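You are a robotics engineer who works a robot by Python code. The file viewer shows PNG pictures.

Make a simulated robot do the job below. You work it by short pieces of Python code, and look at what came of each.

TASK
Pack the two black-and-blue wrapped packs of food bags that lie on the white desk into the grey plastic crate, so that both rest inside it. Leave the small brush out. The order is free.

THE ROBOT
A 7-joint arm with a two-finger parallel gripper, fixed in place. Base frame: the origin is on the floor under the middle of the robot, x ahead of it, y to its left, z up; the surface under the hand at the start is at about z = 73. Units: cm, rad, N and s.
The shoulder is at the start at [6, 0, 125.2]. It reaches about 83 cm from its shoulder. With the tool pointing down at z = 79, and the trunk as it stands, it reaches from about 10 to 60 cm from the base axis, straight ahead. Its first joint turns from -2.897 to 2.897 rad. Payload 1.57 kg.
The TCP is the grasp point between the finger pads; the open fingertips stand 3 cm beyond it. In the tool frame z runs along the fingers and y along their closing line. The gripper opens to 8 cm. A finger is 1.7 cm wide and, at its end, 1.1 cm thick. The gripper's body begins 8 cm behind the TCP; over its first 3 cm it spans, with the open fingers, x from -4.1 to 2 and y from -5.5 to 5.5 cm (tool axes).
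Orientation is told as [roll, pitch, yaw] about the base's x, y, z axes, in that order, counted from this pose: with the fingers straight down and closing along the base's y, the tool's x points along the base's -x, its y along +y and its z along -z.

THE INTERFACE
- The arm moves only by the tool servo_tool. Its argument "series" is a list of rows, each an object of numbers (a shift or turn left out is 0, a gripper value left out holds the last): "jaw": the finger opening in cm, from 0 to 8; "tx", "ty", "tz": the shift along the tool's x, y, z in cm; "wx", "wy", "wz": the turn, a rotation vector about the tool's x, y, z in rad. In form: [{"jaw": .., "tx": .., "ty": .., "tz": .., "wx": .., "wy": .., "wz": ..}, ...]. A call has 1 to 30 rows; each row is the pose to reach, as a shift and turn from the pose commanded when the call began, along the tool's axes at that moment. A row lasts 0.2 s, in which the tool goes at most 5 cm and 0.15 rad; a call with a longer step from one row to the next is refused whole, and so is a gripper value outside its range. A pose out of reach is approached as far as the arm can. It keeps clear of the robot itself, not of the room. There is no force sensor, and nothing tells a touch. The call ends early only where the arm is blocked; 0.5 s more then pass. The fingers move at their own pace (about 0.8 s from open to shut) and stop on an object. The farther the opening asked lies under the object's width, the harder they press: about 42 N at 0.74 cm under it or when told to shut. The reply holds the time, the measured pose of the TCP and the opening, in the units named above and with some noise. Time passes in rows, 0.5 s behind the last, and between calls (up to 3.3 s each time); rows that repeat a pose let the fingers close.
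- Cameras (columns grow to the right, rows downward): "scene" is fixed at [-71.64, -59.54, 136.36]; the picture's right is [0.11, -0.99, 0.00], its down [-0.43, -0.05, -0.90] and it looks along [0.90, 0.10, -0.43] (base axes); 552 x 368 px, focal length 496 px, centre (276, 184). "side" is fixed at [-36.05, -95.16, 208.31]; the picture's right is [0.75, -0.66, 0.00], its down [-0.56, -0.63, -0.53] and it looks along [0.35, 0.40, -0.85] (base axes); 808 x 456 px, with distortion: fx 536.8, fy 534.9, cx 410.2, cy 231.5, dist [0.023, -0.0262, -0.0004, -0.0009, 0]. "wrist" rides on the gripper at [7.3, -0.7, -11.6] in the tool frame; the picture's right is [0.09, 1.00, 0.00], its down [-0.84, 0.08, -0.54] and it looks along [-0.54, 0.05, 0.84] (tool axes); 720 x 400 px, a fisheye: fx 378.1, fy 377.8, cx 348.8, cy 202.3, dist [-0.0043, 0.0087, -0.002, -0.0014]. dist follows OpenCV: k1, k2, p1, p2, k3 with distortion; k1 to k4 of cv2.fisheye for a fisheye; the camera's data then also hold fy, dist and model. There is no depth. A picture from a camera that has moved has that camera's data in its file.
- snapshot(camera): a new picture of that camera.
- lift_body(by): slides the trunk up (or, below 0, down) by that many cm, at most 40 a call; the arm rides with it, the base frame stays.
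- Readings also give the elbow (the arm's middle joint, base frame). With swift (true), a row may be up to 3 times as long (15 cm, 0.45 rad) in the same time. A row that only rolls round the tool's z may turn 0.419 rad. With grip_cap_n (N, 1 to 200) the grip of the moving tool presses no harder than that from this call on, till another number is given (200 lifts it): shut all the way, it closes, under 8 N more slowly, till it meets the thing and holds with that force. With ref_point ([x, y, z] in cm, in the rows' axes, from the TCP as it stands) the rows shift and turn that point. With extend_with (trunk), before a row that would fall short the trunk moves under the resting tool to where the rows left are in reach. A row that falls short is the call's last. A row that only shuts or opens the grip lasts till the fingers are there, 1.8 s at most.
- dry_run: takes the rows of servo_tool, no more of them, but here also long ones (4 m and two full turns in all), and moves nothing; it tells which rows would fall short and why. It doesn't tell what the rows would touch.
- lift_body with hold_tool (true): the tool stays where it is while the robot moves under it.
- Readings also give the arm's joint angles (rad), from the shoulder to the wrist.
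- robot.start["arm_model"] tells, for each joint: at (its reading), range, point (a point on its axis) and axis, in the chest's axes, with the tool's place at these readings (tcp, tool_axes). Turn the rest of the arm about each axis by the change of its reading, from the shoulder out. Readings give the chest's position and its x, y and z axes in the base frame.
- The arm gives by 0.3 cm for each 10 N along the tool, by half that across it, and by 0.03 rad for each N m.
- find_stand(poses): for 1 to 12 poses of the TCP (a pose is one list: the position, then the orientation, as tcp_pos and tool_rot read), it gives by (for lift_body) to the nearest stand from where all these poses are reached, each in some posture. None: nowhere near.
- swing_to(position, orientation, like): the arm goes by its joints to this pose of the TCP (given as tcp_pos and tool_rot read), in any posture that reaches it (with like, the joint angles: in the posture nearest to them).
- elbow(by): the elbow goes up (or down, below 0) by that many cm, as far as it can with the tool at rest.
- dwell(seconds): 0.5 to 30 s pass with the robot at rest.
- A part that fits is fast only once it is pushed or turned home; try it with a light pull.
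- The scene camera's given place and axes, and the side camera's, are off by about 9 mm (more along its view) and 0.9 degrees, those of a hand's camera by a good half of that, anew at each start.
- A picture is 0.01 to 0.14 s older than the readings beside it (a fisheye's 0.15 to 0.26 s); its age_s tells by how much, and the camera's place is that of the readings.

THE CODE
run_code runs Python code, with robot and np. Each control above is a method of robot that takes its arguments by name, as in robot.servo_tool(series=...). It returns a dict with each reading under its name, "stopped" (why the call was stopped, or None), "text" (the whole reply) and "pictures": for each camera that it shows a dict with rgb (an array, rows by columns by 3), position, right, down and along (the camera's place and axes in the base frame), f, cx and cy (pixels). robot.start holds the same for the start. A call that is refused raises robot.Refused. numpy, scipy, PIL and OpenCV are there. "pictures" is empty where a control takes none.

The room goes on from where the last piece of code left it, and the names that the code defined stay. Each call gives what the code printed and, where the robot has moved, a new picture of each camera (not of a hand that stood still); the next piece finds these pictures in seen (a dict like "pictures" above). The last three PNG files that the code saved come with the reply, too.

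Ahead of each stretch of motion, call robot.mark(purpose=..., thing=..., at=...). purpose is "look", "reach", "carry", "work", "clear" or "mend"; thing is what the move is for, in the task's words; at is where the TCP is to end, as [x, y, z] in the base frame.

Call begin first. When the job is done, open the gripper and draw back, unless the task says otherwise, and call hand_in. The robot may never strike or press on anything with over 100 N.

Request:
begin()

```text
The code runs in /workdir/runs/start0.
t: 0.0
tcp_pos: [26.11, -23.1, 118.58]
tool_rot: [0.001, 0.0, 0.001]
finger_gap: 8.01
joint angles: [-0.258, 1.801, 1.15, 2.124, 1.143, 1.791, 1.178]
elbow: [34.57, 5.02, 133.28]
trunk travel left (down, up): [-62.7, 36.3]
chest position: [-0.04, -0.02, 125.24]
chest axes: [[1.0, 0.0002, 0.0], [-0.0002, 1.0, 0.0], [0.0, 0.0, 1.0]]
at 0 s; pictures: scene, wrist, side
```

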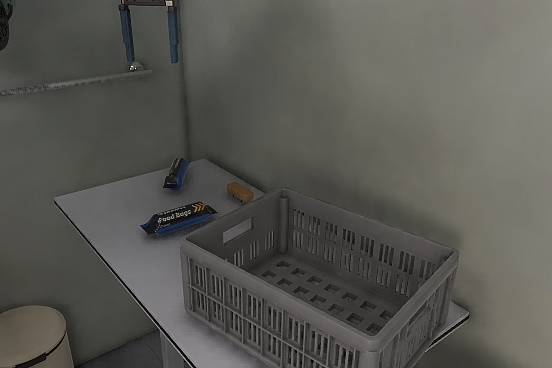

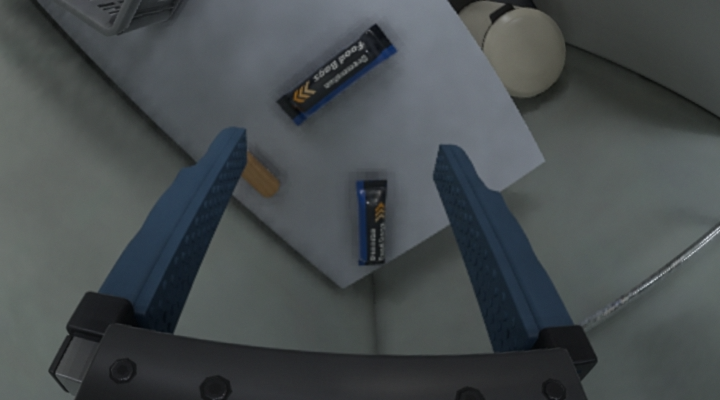

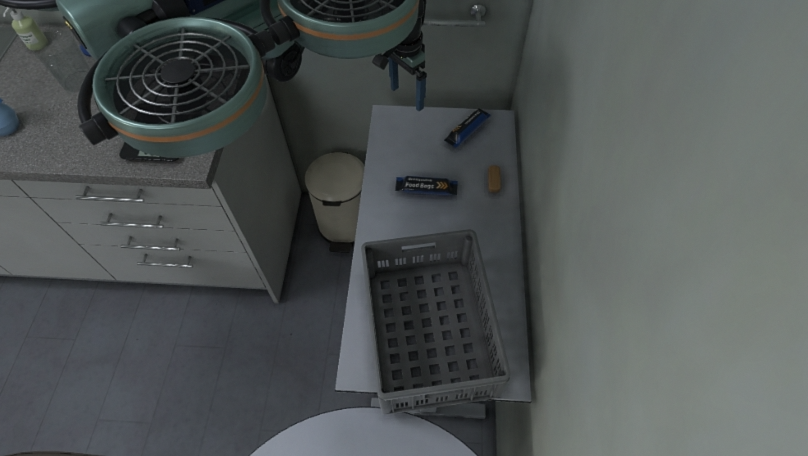

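```python
import cv2, numpy as np
from PIL import Image
print(robot.start.keys())
for k,p in robot.start['pictures'].items():
    print(k,{a:(b if a!='rgb' else b.shape) for a,b in p.items()})
print(robot.start['arm_model'])
print(robot.start['text'])
P=robot.start['pictures']
def crop(p,box,s,name):
    im=Image.fromarray(p['rgb']).crop(box)
    im=im.resize((im.width*s,im.height*s),Image.BICUBIC)
    a=np.array(im).astype(float); a=255*(a/255)**0.7
    Image.fromarray(a.astype(np.uint8)).save(name)
crop(P['scene'],(120,140,300,260),6,'a.png')
crop(P['side'],(360,90,540,240),6,'b.png')
crop(P['wrist'],(220,0,460,300),4,'c.png')
```

```text
dict_keys(['stopped', 'text', 't', 'tcp_pos', 'tool_rot', 'finger_gap', 'joint angles', 'elbow', 'trunk travel left (down, up)', 'chest position', 'chest axes', 'pictures', 'arm_model'])
scene {'position': array([-71.64, -59.54, 136.36]), 'right': array([ 0.1117, -0.9937,  0.    ]), 'down': array([-0.4314, -0.0485, -0.9008]), 'along': array([ 0.8952,  0.1006, -0.4341]), 'f': 495.6, 'cx': 276.0, 'cy': 184.0, 'age_s': 0.044, 'rgb': (368, 552, 3)}
wrist {'position': array([ 18.87, -23.73, 130.2 ]), 'right': array([-0.0928,  0.9957,  0.001 ]), 'down': array([0.8369, 0.0774, 0.5418]), 'along': array([ 0.5393,  0.0511, -0.8405]), 'f': 378.1, 'cx': 348.8, 'cy': 202.3, 'fy': 377.8, 'dist': array([-0.0043,  0.0087, -0.002 , -0.0014]), 'model': 'fisheye', 'age_s': 0.192, 'rgb': (400, 720, 3)}
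side {'position': array([-36.05, -95.16, 208.31]), 'right': array([ 0.7493, -0.6622,  0.    ]), 'down': array([-0.5606, -0.6343, -0.5324]), 'along': array([ 0.3525,  0.3989, -0.8465]), 'f': 536.8, 'cx': 410.2, 'cy': 231.5, 'fy': 534.9, 'dist': array([ 0.023 , -0.0262, -0.0004, -0.0009,  0.    ]), 'model': 'radial', 'age_s': 0.103, 'rgb': (456, 808, 3)}
{'at': [-0.25901, 1.80205, 1.1493, 2.12354, 1.14371, 1.79123, 1.1788], 'range': [[-2.86234, 2.86234], [-1.15192, 2.16421], [-2.56563, 2.56563], [0.03491, 2.56563], [-2.86234, 2.86234], [-2.00713, 2.00713], [-3.00197, 3.00197]], 'point': [[6.0, 0.0, 9.0], [6.0, 0.0, 0.0], [14.47, 2.24, 2.06], [34.66, 4.74, 8.08], [33.74, -4.72, 11.4], [26.14, -23.12, 15.86], [26.14, -23.12, 8.86]], 'axis': [[0.0, 0.0, -1.0], [0.2562, -0.9666, 0.0], [0.9409, 0.2493, 0.2291], [0.3069, -0.3418, -0.8882], [-0.3722, -0.9021, 0.2186], [0.9244, -0.3815, -0.0002], [-0.0001, 0.0002, -1.0]], 'slides': [False, False, False, False, False, False, False], 'tcp': [26.14, -23.11, -6.64], 'tool_axes': [[-1.0, -0.0007, 0.0001], [-0.0007, 1.0, 0.0002], [-0.0001, 0.0002, -1.0]]}
t: 0.0
tcp_pos: [26.11, -23.1, 118.58]
tool_rot: [0.001, 0.0, 0.001]
finger_gap: 8.01
joint angles: [-0.258, 1.801, 1.15, 2.124, 1.143, 1.791, 1.178]
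elbow: [34.57, 5.02, 133.28]
trunk travel left (down, up): [-62.7, 36.3]
chest position: [-0.04, -0.02, 125.24]
chest axes: [[1.0, 0.0002, 0.0], [-0.0002, 1.0, 0.0], [0.0, 0.0, 1.0]]
at 0 s; pictures: a.png, b.png, c.png
```

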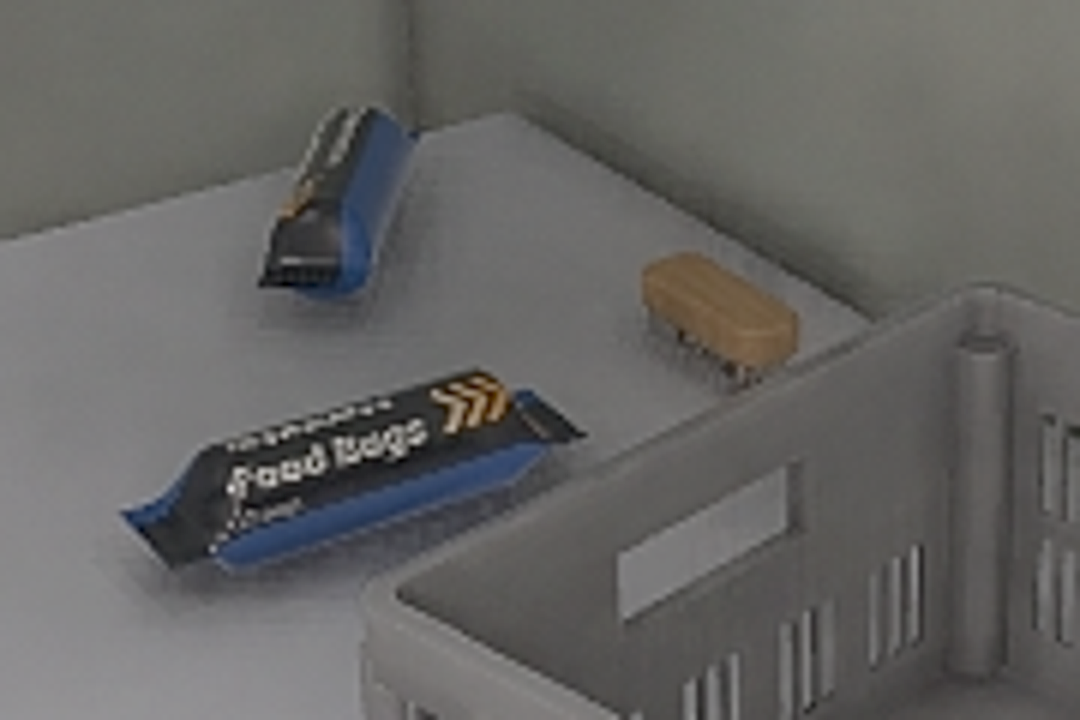

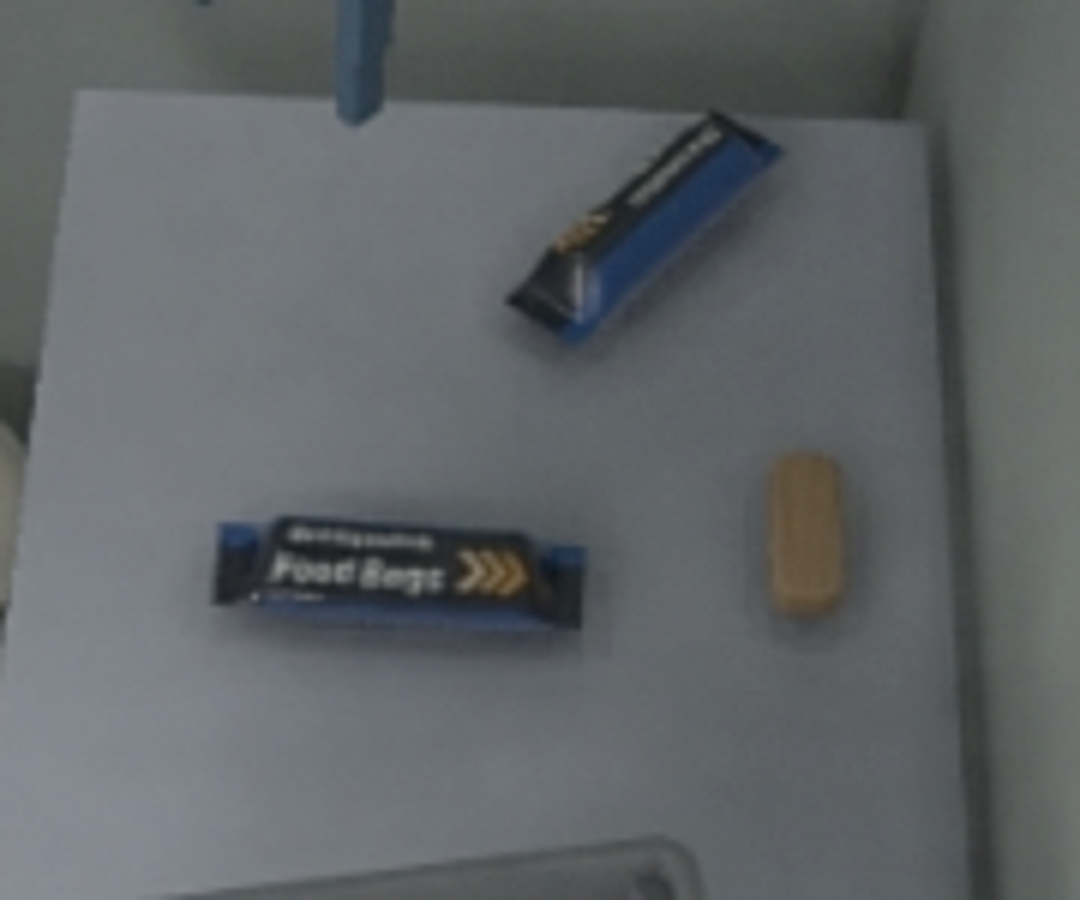

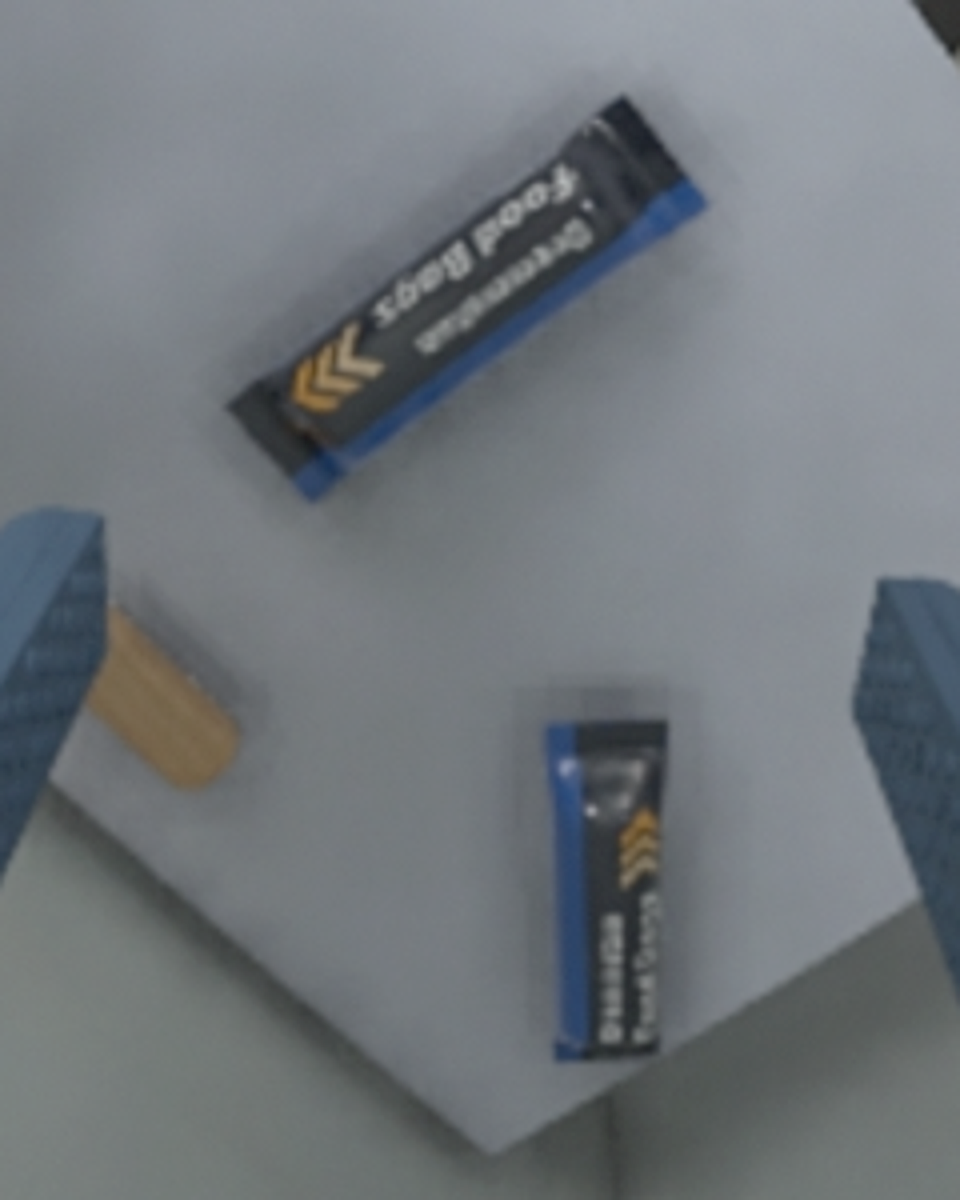

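```python
def ray(p,u,v):
    K=np.array([[p['f'],0,p['cx']],[0,p.get('fy',p['f']),p['cy']],[0,0,1.]])
    pt=np.array([[[u,v]]],float)
    if p.get('model')=='fisheye': x,y=cv2.fisheye.undistortPoints(pt,K,np.array(p['dist'],float))[0,0]
    elif 'dist' in p: x,y=cv2.undistortPoints(pt,K,np.array(p['dist'],float))[0,0]
    else: x,y=(u-p['cx'])/p['f'],(v-p['cy'])/p['f']
    d=x*np.array(p['right'])+y*np.array(p['down'])+np.array(p['along'])
    return np.array(p['position'],float),d/np.linalg.norm(d)
def proj(p,X):
    X=np.atleast_2d(X).astype(float)
    R=np.array([p['right'],p['down'],p['along']]); c=(X-p['position'])@R.T
    K=np.array([[p['f'],0,p['cx']],[0,p.get('fy',p['f']),p['cy']],[0,0,1.]])
    if p.get('model')=='fisheye': return cv2.fisheye.projectPoints(c[None],np.zeros(3),np.zeros(3),K,np.array(p['dist'],float))[0][0]
    return cv2.projectPoints(c,np.zeros(3),np.zeros(3),K,np.array(p.get('dist',np.zeros(5)),float))[0][:,0]
def onz(p,u,v,z):
    o,d=ray(p,u,v); return o+d*(z-o[2])/d[2]
def tri(obs):
    A=np.zeros((3,3));b=np.zeros(3);rs=[]
    for p,u,v in obs:
        o,d=ray(p,u,v);M=np.eye(3)-np.outer(d,d);A+=M;b+=M@o;rs.append((M,o))
    X=np.linalg.solve(A,b)
    return X.round(2),[round(float(np.linalg.norm(M@(X-o))),2) for M,o in rs]
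sc=lambda x,y:(P['scene'],120+(x+.5)/6-.5,140+(y+.5)/6-.5)
sd=lambda x,y:(P['side'],360+(x+.5)/6-.5,90+(y+.5)/6-.5)
wr=lambda x,y:(P['wrist'],220+(x+.5)/4-.5,(y+.5)/4-.5)
pts={'desk far':[sc(508,112),sd(925,123),wr(492,1155)],
'desk left':[(P['scene'],54,198),sd(78,90),(P['wrist'],545,160)],
'A1':[sc(120,513),sd(218,522),wr(708,207)],
'A2':[sc(172,571),sd(212,604),wr(624,94)],
'A3':[sc(588,436),sd(583,629),wr(224,406)],
'A4':[sc(525,390),sd(587,548),wr(312,503)],
'B1':[sc(258,286),sd(505,301),wr(668,720)],
'B2':[sc(352,290),sd(572,347),wr(548,723)],
'B3':[sc(420,135),sd(783,152),wr(556,1061)],
'B4':[sd(715,110),wr(660,1056)],
}
for k,o in pts.items():
    print(k,tri(o),[onz(*x,73 if 'desk' in k else 75).round(1)[:2] for x in o])
crop(P['scene'],(160,170,490,368),4,'a.png')
crop(P['side'],(320,210,550,430),5,'b.png')
crop(P['wrist'],(0,0,240,120),5,'c.png')
```

```text
desk far (array([ 79.56, -18.47,  72.02]), [0.64, 1.37, 1.14]) [array([ 75.8, -19.1]), array([ 80.2, -17.8]), array([ 77.7, -19.5])]
desk left (array([43.96, 15.8 , 72.9 ]), [0.3, 1.22, 0.99]) [array([43.2, 15.5]), array([45.3, 16.7]), array([43. , 14.9])]
A1 (array([ 28.03, -15.41,  75.9 ]), [0.66, 1.12, 0.75]) [array([ 28.3, -14.9]), array([ 29.6, -14.1]), array([ 27.7, -15.9])]
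A2 (array([ 24.35, -18.93,  75.7 ]), [0.72, 1.16, 0.74]) [array([ 24.2, -18.5]), array([ 25.9, -17.9]), array([ 23.9, -19.4])]
A3 (array([ 37.43, -32.57,  75.47]), [0.8, 1.26, 0.83]) [array([ 36.7, -32.4]), array([ 39.1, -31.7]), array([ 37. , -33.2])]
A4 (array([ 41.22, -28.98,  75.42]), [0.79, 1.26, 0.88]) [array([ 40.5, -28.7]), array([ 42.9, -28.1]), array([ 40.8, -29.7])]
B1 (array([ 49.91, -13.86,  75.17]), [0.49, 1.23, 0.92]) [array([ 49.2, -13.8]), array([ 51.4, -12.9]), array([ 49.2, -14.5])]
B2 (array([ 50.38, -18.6 ,  75.13]), [0.78, 1.23, 1.03]) [array([ 49.3, -18.3]), array([ 51.8, -17.7]), array([ 49.8, -19.5])]
B3 (array([ 69.78, -16.16,  74.64]), [0.57, 1.3, 1.01]) [array([ 67.6, -16.6]), array([ 70.9, -15.2]), array([ 68.7, -17.1])]
B4 (array([ 67.44, -12.16,  77.03]), [0.99, 0.99]) [array([ 70.3, -10.3]), array([ 67.9, -12. ])]
at 0 s; pictures: a.png, b.png, c.png
```

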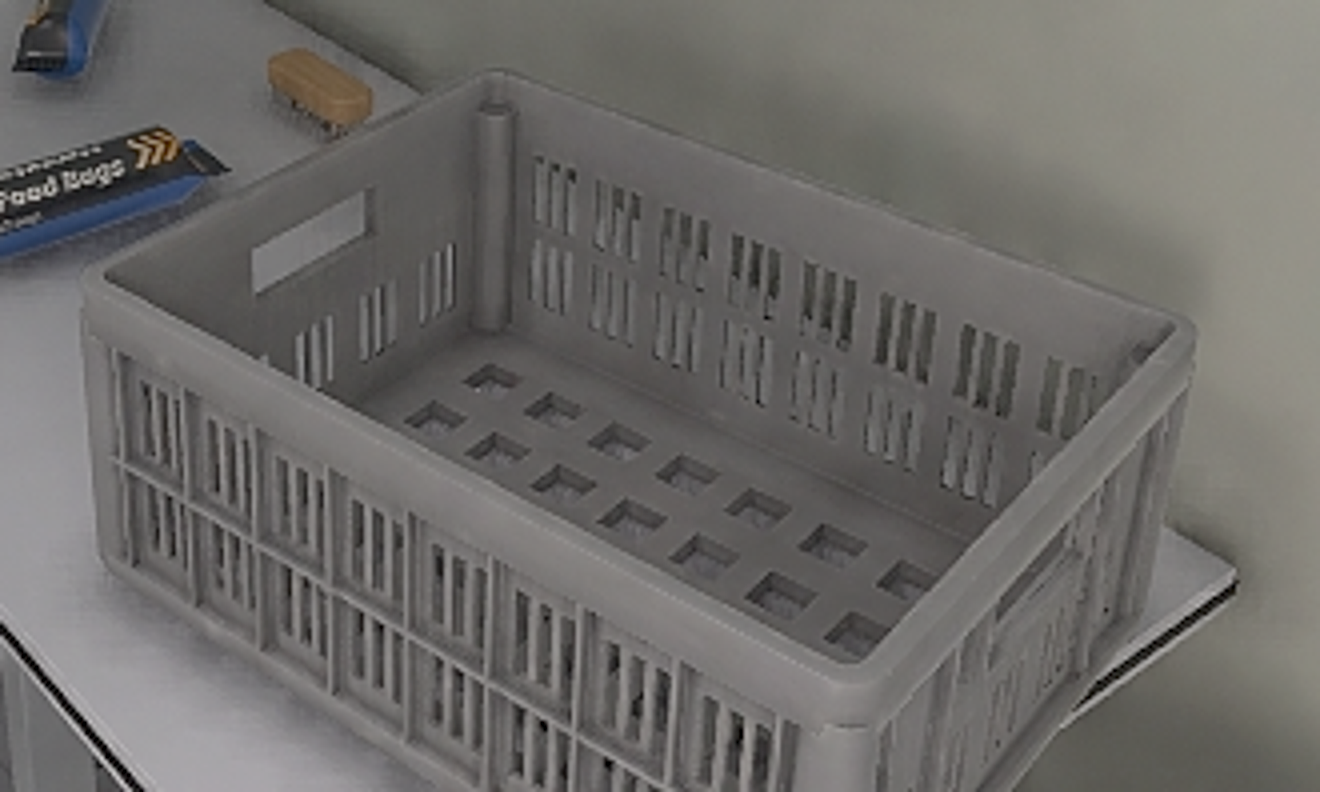

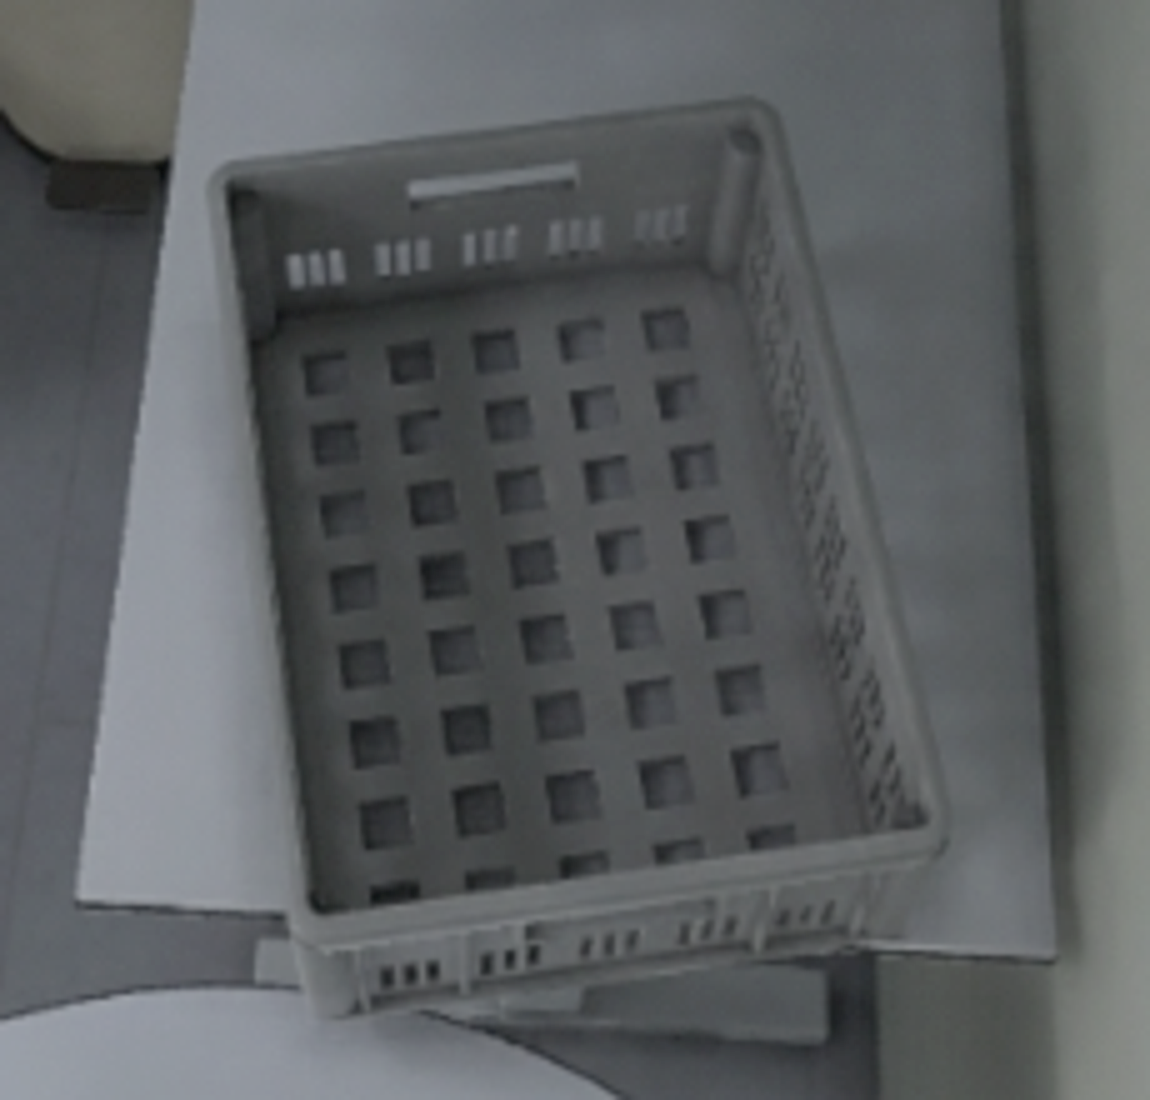

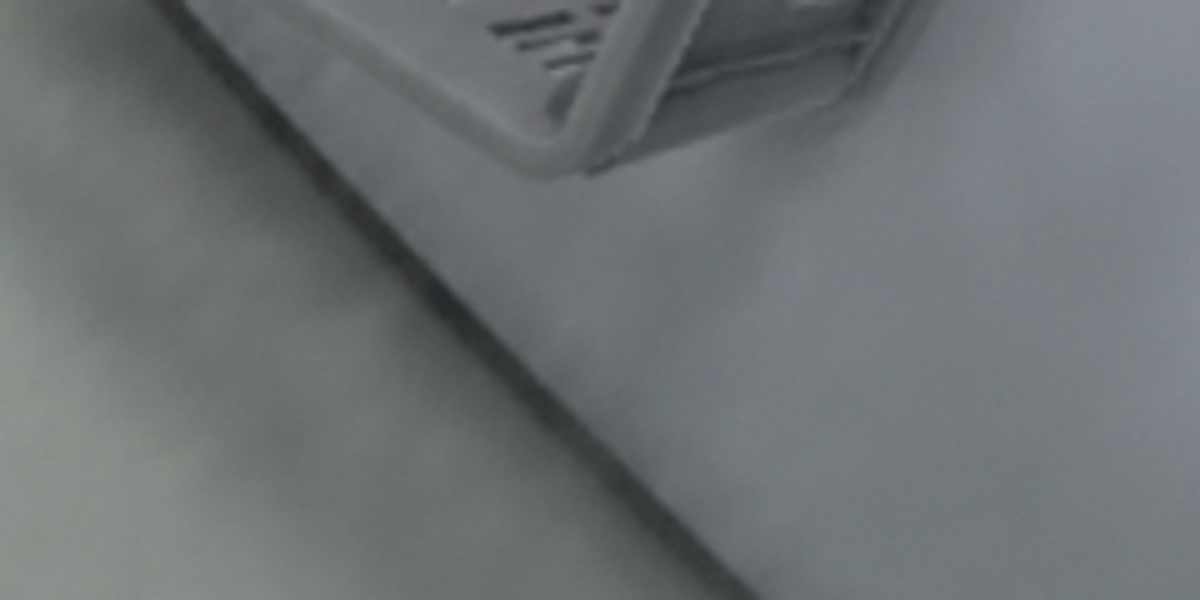

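```python
from scipy.optimize import least_squares
from scipy.spatial.transform import Rotation as Rot
sc2=lambda x,y:(P['scene'],160+(x+.5)/4-.5,170+(y+.5)/4-.5)
sd2=lambda x,y:(P['side'],320+(x+.5)/5-.5,210+(y+.5)/5-.5)
wr2=lambda x,y:(P['wrist'],(x+.5)/5-.5,(y+.5)/5-.5)
pts.update({
'rim1':[sc2(100,275),sd2(226,180)],
'rim2':[sc2(497,80),sd2(760,110),wr2(552,145)],
'rim3':[sc2(1178,325),sd2(927,826)],
'rim4':[sc2(850,662),sd2(316,913)],
'desk near':[sc2(1236,575),sd2(1056,957)],
'hole1':[sc2(492,379),sd2(667,328)],
'hole2':[sc2(435,418),sd2(582,339)],
'hole3':[sc2(832,543),sd2(740,688)],
'hole4':[sc2(779,594),sd2(650,701)],
'handleL':[sc2(253,247),sd2(408,183)],
})
for k,o in pts.items():
    if k[0] in 'rh' or 'near' in k: print(k,tri(o))
def adj(p,v):
    q=dict(p);R=Rot.from_rotvec(v[3:]).as_matrix()
    q['position']=p['position']+v[:3]
    for a in('right','down','along'): q[a]=R@p[a]
    return q
names=['scene','side','wrist']
use=[k for k in pts if k not in('B2','B4')]
def cname(p): return [n for n in names if P[n] is p][0]
def res(x):
    C={n:adj(P[n],x[6*i:6*i+6]) for i,n in enumerate(names)}
    r=[]
    for i,n in enumerate(names):
        s=.55 if n=='wrist' else 1
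        r+=list(x[6*i:6*i+3]/(.55*s))+list(x[6*i+3:6*i+6]/(.009*s))
    X=x[18:].reshape(-1,3)
    for k,Xi in zip(use,X):
        for p,u,v in pts[k]: r+=list((proj(C[cname(p)],Xi)[0]-[u,v])/.7)
        if 'desk' in k: r.append((Xi[2]-73)/.4)
    return np.array(r)
x0=np.r_[np.zeros(18),np.concatenate([tri(pts[k])[0] for k in use])]
s=least_squares(res,x0,loss='soft_l1')
print(s.x[:18].reshape(3,6).round(3),s.cost)
C={n:adj(P[n],s.x[6*i:6*i+6]) for i,n in enumerate(names)}
camadj={n:s.x[6*i:6*i+6] for i,n in enumerate(names)}
for k in pts: print(k,tri([(C[cname(p)],u,v) for p,u,v in pts[k]]))
print(proj(C['scene'],[[26.11,-23.1+4.5,115.6],[26.11,-23.1-4.5,115.6]]),proj(C['side'],[[26.11,-23.1+4.5,115.6],[26.11,-23.1-4.5,115.6]]))
crop(P['scene'],(100,0,220,90),8,'a.png')
crop(P['side'],(360,30,460,120),8,'b.png')
```

```text
rim1 (array([  1.96, -34.61,  89.02]), [0.17, 0.17])
rim2 (array([ 23.78, -50.65,  89.99]), [1.04, 1.3, 0.77])
rim3 (array([  4.31, -81.91,  88.45]), [0.41, 0.41])
rim4 (array([-18.75, -66.55,  88.75]), [0.2, 0.2])
desk near (array([ 10.48, -88.75,  70.08]), [0.43, 0.43])
hole1 (array([ 19.86, -50.49,  72.29]), [0.29, 0.29])
hole2 (array([ 15.72, -47.82,  72.41]), [0.27, 0.27])
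hole3 (array([  7.82, -68.51,  72.36]), [0.37, 0.37])
hole4 (array([  3.82, -65.84,  72.3 ]), [0.33, 0.33])
handleL (array([  9.97, -39.69,  86.05]), [0.25, 0.25])
[[-0.279 -0.246  0.273 -0.011 -0.006  0.002]
 [-0.115 -0.008 -0.201 -0.002  0.01  -0.003]
 [ 0.117  0.072 -0.168  0.001  0.    -0.   ]] 5.222857949698369
desk far (array([ 77.56, -19.34,  73.03]), [0.09, 0.03, 0.07])
desk left (array([43.  , 14.79, 73.29]), [0.04, 0.1, 0.09])
A1 (array([ 27.54, -15.85,  75.88]), [0.05, 0.15, 0.11])
A2 (array([ 23.91, -19.33,  75.6 ]), [0.01, 0.02, 0.02])
A3 (array([ 36.84, -32.99,  75.57]), [0.03, 0.03, 0.03])
A4 (array([ 40.56, -29.43,  75.59]), [0.08, 0.06, 0.02])
B1 (array([ 48.88, -14.55,  75.65]), [0.05, 0.06, 0.09])
B2 (array([ 49.4 , -19.22,  75.56]), [0.26, 0.08, 0.2])
B3 (array([ 68.05, -17.02,  75.53]), [0.05, 0.07, 0.09])
B4 (array([ 67.74, -11.96,  75.17]), [0.01, 0.01])
rim1 (array([  0.1 , -35.95,  90.56]), [0.01, 0.01])
rim2 (array([ 23.36, -50.99,  89.94]), [0.17, 0.2, 0.06])
rim3 (array([  2.3 , -82.26,  90.52]), [0.02, 0.02])
rim4 (array([-20.24, -67.2 ,  90.61]), [0.05, 0.05])
desk near (array([  7.99, -89.  ,  73.03]), [0.02, 0.02])
hole1 (array([ 17.22, -51.73,  74.76]), [0.03, 0.03])
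hole2 (array([ 13.2 , -49.13,  74.83]), [0.02, 0.02])
hole3 (array([  5.48, -69.27,  74.99]), [0.02, 0.02])
hole4 (array([  1.58, -66.67,  74.9 ]), [0.01, 0.01])
handleL (array([  7.87, -40.99,  87.78]), [0.0, 0.0])
[[128.96937249  60.51256704]
 [171.90171335  62.0497419 ]] [[394.70105041  86.41562036]
 [419.59996499 106.49171372]]
at 0 s; pictures: a.png, b.png
```

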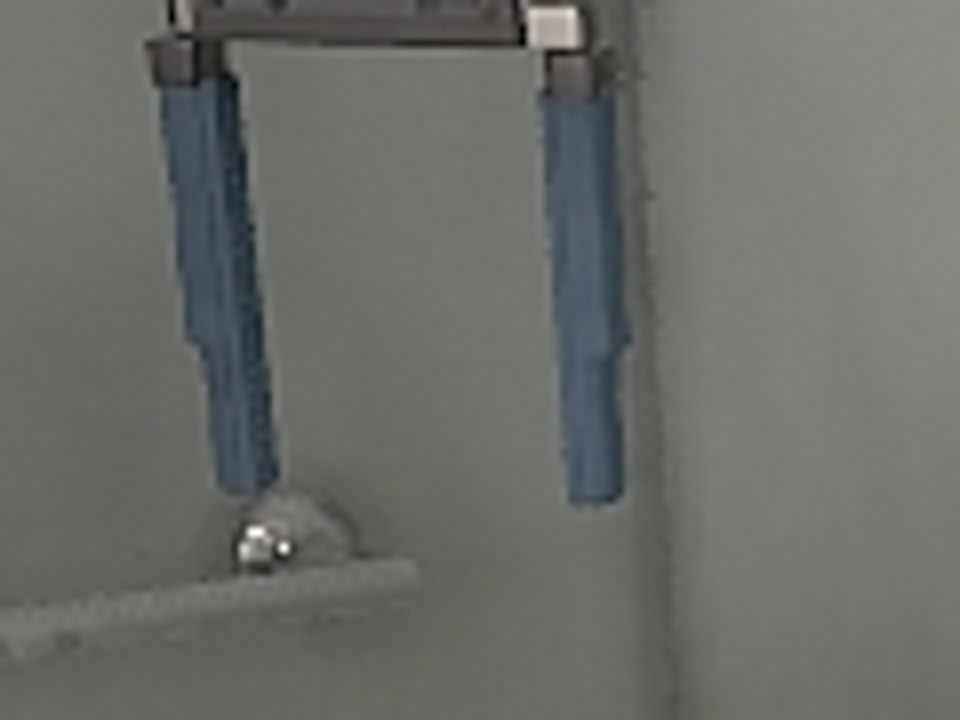

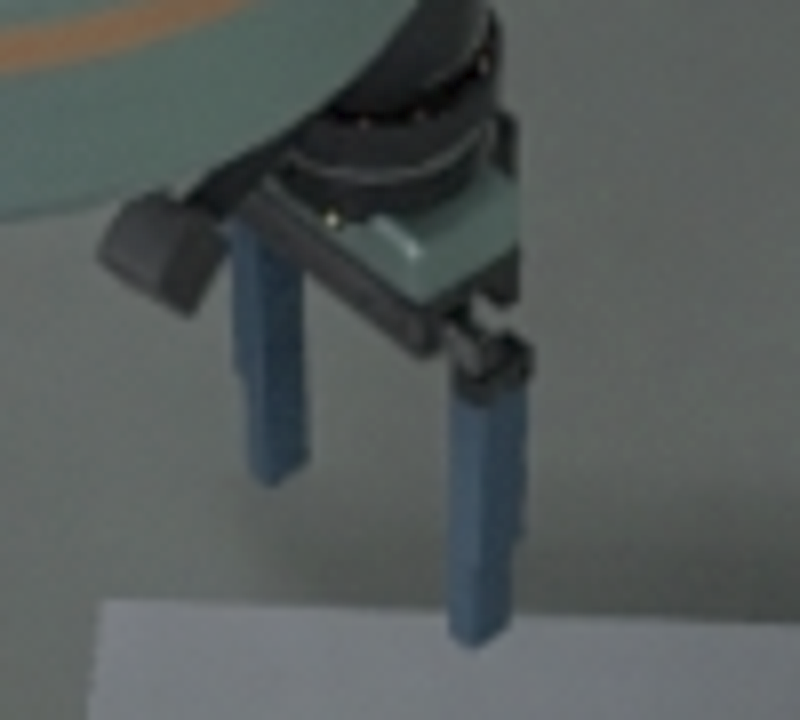

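```python
fix=[([26.11,-23.1+4.55,115.58],[('scene',130.6,60.8),('side',394.3,88.3)]),([26.11,-23.1-4.55,115.58],[('scene',174.0,62.0),('side',419.6,108.6)])]
def res2(x):
    r=list(res(x)); C={n:adj(P[n],x[6*i:6*i+6]) for i,n in enumerate(names)}
    for X,ob in fix:
        for n,u,v in ob: r+=list((proj(C[n],X)[0]-[u,v])/.8)
    return np.array(r)
s=least_squares(res2,s.x,loss='soft_l1')
print(s.x[:18].reshape(3,6).round(3),s.cost)
C={n:adj(P[n],s.x[6*i:6*i+6]) for i,n in enumerate(names)}
camadj={n:s.x[6*i:6*i+6] for i,n in enumerate(names)}
T=lambda o:tri([(C[cname(p)],u,v) for p,u,v in o])
G={k:T(pts[k])[0] for k in pts}
for k in G: print(k,G[k])
print('A top chevron',T([sc(472,400),sd(492,573),wr(335,372)]))
print('A top F',T([sc(238,482),sd(283,570),wr(562,180)]))
print('B top chevron',T([sc(298,197),sd(580,230),wr(640,850)]))
print('brush',T([sc(720,295),sd(806,525),wr(160,705)]))
print('rail mount',T([(P['scene'],132,68),(P['side'],476,10)]),'rail end',T([(P['scene'],152,72),(P['side'],485,23)]))
print('wall corner',T([(P['scene'],188,150),(P['side'],512,105)]),T([(P['scene'],188,160),(P['wrist'],374,300)]))
cA=np.mean([G['A%d'%i] for i in(1,2,3,4)],0);cB=np.mean([G['B%d'%i] for i in(1,2,3,4)],0)
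dA=G['A3']+G['A4']-G['A1']-G['A2'];dB=G['B3']+G['B4']-G['B1']-G['B2']
yA=np.arctan2(dA[1],dA[0]);yB=np.arctan2(dB[1],dB[0])
cC=np.mean([G['rim%d'%i] for i in(1,2,3,4)],0);dC=G['rim2']+G['rim3']-G['rim1']-G['rim4'];yC=np.arctan2(dC[1],dC[0])
L=np.array([np.sin(yC),-np.cos(yC),0])
print(cA,yA,cB,yB,cC,yC,L)
p1=cC+L*3.5;p2=cC-L*7
poses=[[*cA[:2],77,0,0,yA],[*cB[:2],77,0,0,yB],[*p1[:2],78.5,0,0,yC],[*p2[:2],78.5,0,0,yC],[*p1[:2],99,0,0,yC],[*cA[:2],99,0,0,yA]]
poses=[[float(a) for a in p] for p in poses]
print(poses)
print(robot.find_stand(poses=poses))
```

```text
[[-0.287  0.022  0.12  -0.011 -0.008  0.003]
 [ 0.067  0.017 -0.022 -0.001  0.01  -0.003]
 [ 0.351  0.324 -0.143  0.004 -0.001  0.001]] 6.638213836023511
desk far [ 78.02 -18.89  73.02]
desk left [43.44 15.4  73.14]
A1 [ 27.88 -15.41  75.77]
A2 [ 24.24 -18.91  75.5 ]
A3 [ 37.21 -32.6   75.5 ]
A4 [ 40.93 -29.03  75.53]
B1 [ 49.29 -14.09  75.58]
B2 [ 49.8  -18.77  75.5 ]
B3 [ 68.49 -16.56  75.49]
B4 [ 68.2  -11.49  75.13]
rim1 [  0.42 -35.55  90.4 ]
rim2 [ 23.69 -50.65  89.87]
rim3 [  2.6  -82.01  90.43]
rim4 [-20.   -66.93  90.47]
desk near [  8.29 -88.75  72.97]
hole1 [ 17.55 -51.4   74.66]
hole2 [ 13.53 -48.78  74.72]
hole3 [  5.77 -68.99  74.89]
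hole4 [  1.87 -66.38  74.79]
handleL [  8.2  -40.62  87.64]
A top chevron (array([ 34.82, -28.26,  78.13]), [0.08, 0.07, 0.1])
A top F (array([ 27.25, -20.88,  77.88]), [0.12, 0.14, 0.02])
B top chevron (array([ 54.16, -14.71,  78.07]), [0.01, 0.01, 0.01])
brush (array([ 50.38, -35.57,  75.79]), [0.41, 0.18, 0.41])
rail mount (array([ 75.88,   1.61, 102.59]), [0.43, 0.43]) rail end (array([ 73.54,  -5.08, 102.38]), [0.09, 0.09])
wall corner (array([ 78.67, -15.22,  74.53]), [2.21, 2.21]) (array([ 85.87, -10.76,  68.68]), [0.05, 0.05])
[ 32.565  -23.9875  75.575 ] -0.8095824591357581 [ 58.945  -15.2275  75.425 ] 0.1272344735162157 [  1.6775 -58.785   90.2925] -0.581941153310196 [-0.54964661 -0.83539728  0.        ]
[[32.565, -23.9875, 77.0, 0.0, 0.0, -0.8095824591357581], [58.94499999999999, -15.227500000000001, 77.0, 0.0, 0.0, 0.1272344735162157], [-0.2462631193069127, -61.708890466620545, 78.5, 0.0, 0.0, -0.581941153310196], [5.525026238613829, -52.9372190667589, 78.5, 0.0, 0.0, -0.581941153310196], [-0.2462631193069127, -61.708890466620545, 99.0, 0.0, 0.0, -0.581941153310196], [32.565, -23.9875, 99.0, 0.0, 0.0, -0.8095824591357581]]
{'stopped': None, 'text': 'by: None', 'by': None, 'pictures': {}}
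at 0 s; pictures: scene, wrist, side
```

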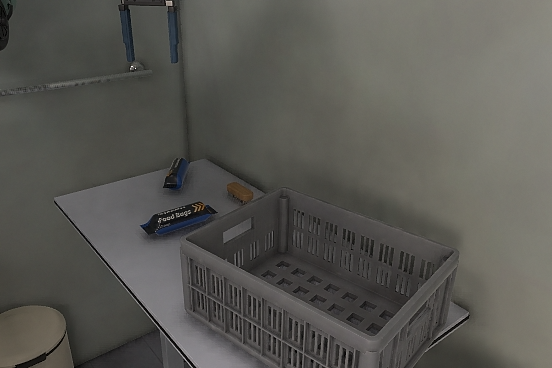

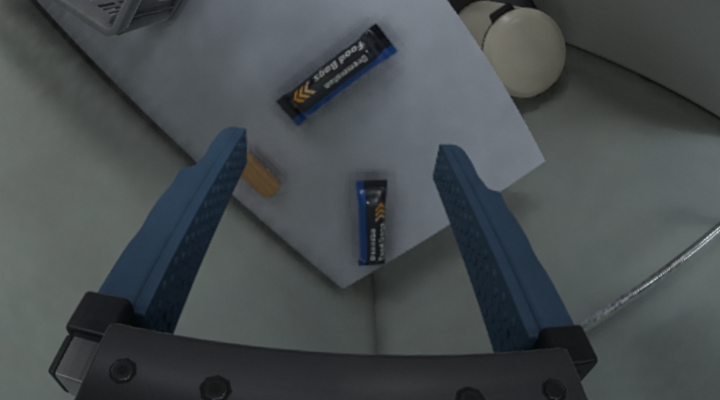

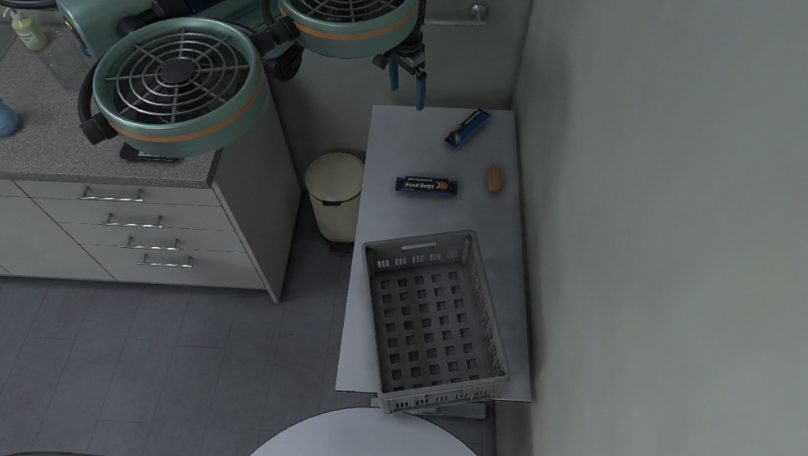

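```python
S=np.array([np.cos(yC),np.sin(yC),0])
AM=robot.start['arm_model']
pt=np.array(AM['point']);print('upper',np.linalg.norm(pt[3]-pt[1]),'fore',np.linalg.norm(pt[5]-pt[3]),'hand',np.linalg.norm(pt[5]-AM['tcp']))
fl=lambda p:[float(a) for a in p]
for p in poses: print(np.round(p,2),robot.find_stand(poses=[p])['by'])
for l in(-11,-9,-4,-3,-2,-1,0,1):
    q=cC+L*l
    print(l,q.round(1),round(np.hypot(q[0]-6,q[1]),1),[robot.find_stand(poses=[fl([*q[:2],z,0,0,yC])])['by'] for z in(78.5,98)],robot.find_stand(poses=[fl([*q[:2],z,0,0,yC]) for z in(78.5,98)]+poses[:2])['by'])
```

```text
upper 30.152107720688445 fore 30.154575108928327 hand 22.50000222222211
[ 32.56 -23.99  77.     0.     0.    -0.81] 0.0
[ 58.94 -15.23  77.     0.     0.     0.13] -20.0
[ -0.25 -61.71  78.5    0.     0.    -0.58] None
[  5.53 -52.94  78.5    0.     0.    -0.58] -20.0
[ -0.25 -61.71  99.     0.     0.    -0.58] None
[ 32.56 -23.99  99.     0.     0.    -0.81] 0.0
-11 [  7.7 -49.6  90.3] 49.6 [-20.0, 0.0] -20.0
-9 [  6.6 -51.3  90.3] 51.3 [-20.0, 0.0] -20.0
-4 [  3.9 -55.4  90.3] 55.5 [-20.0, 0.0] -10.0
-3 [  3.3 -56.3  90.3] 56.3 [-20.0, 0.0] None
-2 [  2.8 -57.1  90.3] 57.2 [None, None] None
-1 [  2.2 -57.9  90.3] 58.1 [None, None] None
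0 [  1.7 -58.8  90.3] 58.9 [None, None] None
1 [  1.1 -59.6  90.3] 59.8 [None, None] None
at 0 s; pictures: scene, wrist, side
```

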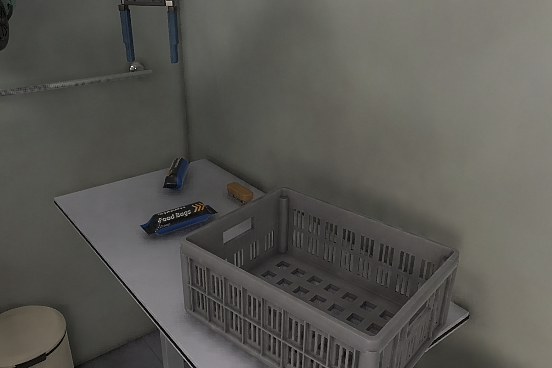

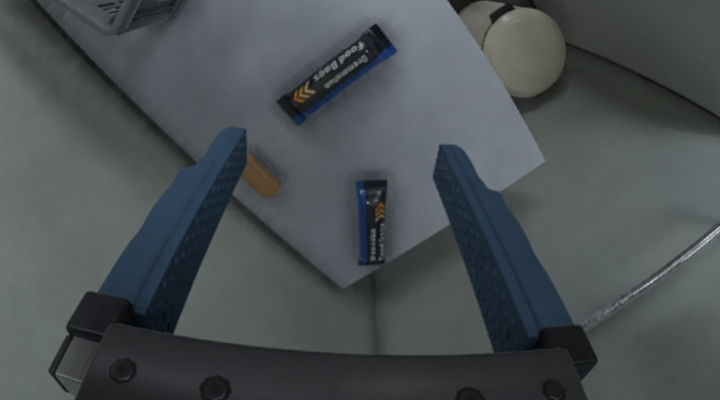

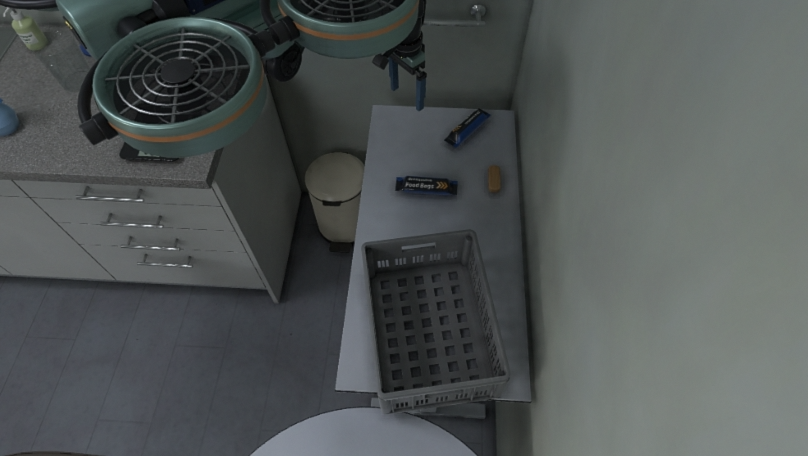

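```python
from scipy.interpolate import splprep, splev
from scipy.spatial.transform import Slerp
D0=np.diag([-1.,1,-1])
def RM(rpy): return Rot.from_euler('xyz',rpy).as_matrix()@D0
state={'p':np.array(robot.start['tcp_pos'],float),'R':RM([0,0,0])}
def row(p,R,jaw=None):
    t=state['R'].T@(np.array(p)-state['p']);w=Rot.from_matrix(state['R'].T@R).as_rotvec()
    r=dict(tx=t[0],ty=t[1],tz=t[2],wx=w[0],wy=w[1],wz=w[2])
    if jaw is not None: r['jaw']=jaw
    return {k:round(float(v),4) for k,v in r.items()}
p1=cC+L*-2.5;p2=cC+L*-10.5
for dz in(15,17,19):
    way=[([*cA[:2],86],yA),([*cA[:2],76.8],yA),([*cA[:2],97.5],yA),([*p1[:2],97.5],yC),([*p1[:2],78.6],yC),([*p1[:2],97.5],yC),([*cB[:2],88],yB),([*cB[:2],76.8],yB),([56,-18,92],yB),([*p2[:2],97.5],yC),([*p2[:2],78.6],yC)]
    r=robot.dry_run(series=[row(np.array(p)+[0,0,dz],RM([0,0,y])) for p,y in way])
    print(dz,r['text'])
```

```text
15 every row is in reach
17 every row is in reach
19 every row is in reach
at 0 s; pictures: scene, wrist, side
```

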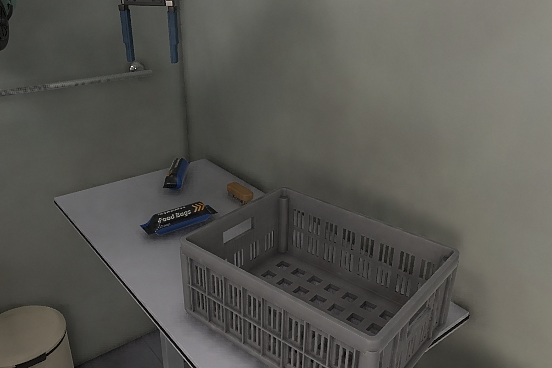

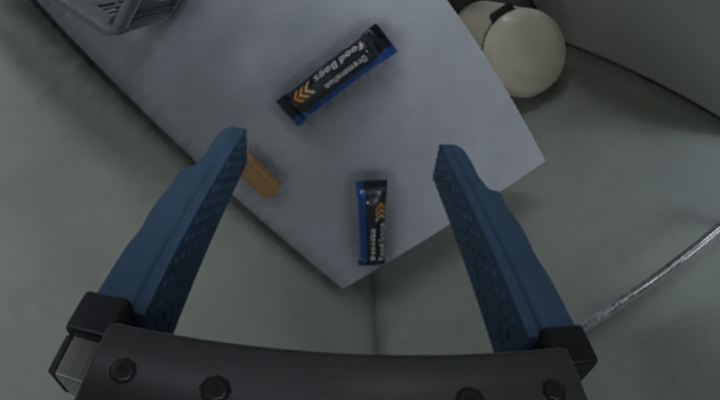

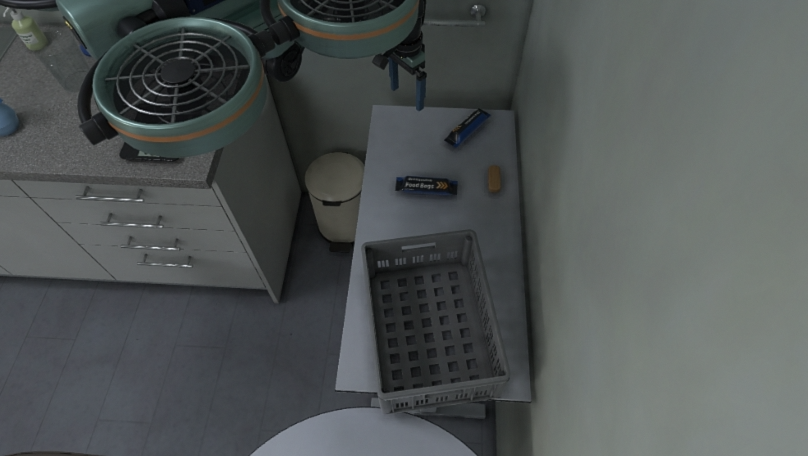

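```python
for dz in(6,8,10,12):
    r=robot.dry_run(series=[row(np.array(p)+[0,0,dz],RM([0,0,y])) for p,y in way])
    print(dz,r['text'])
crop(P['side'],(0,0,440,220),3,'a.png')
crop(P['scene'],(0,0,120,140),6,'b.png')
for z in(88,90,92): print(z,[onz(C['side'],u,v,z).round(1) for u,v in[(210,185),(0,175),(35,48),(150,152),(65,85)]])
print(onz(C['side'],278,301,0))
```

```text
6 every row is in reach
8 every row is in reach
10 every row is in reach
12 every row is in reach
88 [array([-18.6,   9.6,  88. ]), array([-60.8,  52.2,  88. ]), array([-32.5,  98.8,  88. ]), array([-25.3,  31.6,  88. ]), array([-32.2,  74.9,  88. ])]
90 [array([-18.8,   7.9,  90. ]), array([-60.4,  49.7,  90. ]), array([-32.6,  95.5,  90. ]), array([-25.5,  29.5,  90. ]), array([-32.3,  72. ,  90. ])]
92 [array([-19.1,   6.1,  92. ]), array([-60. ,  47.3,  92. ]), array([-32.6,  92.3,  92. ]), array([-25.6,  27.4,  92. ]), array([-32.4,  69.2,  92. ])]
[-16.09972015  13.48352442   0.        ]
at 0 s; pictures: scene, wrist, side, a.png, b.png
```

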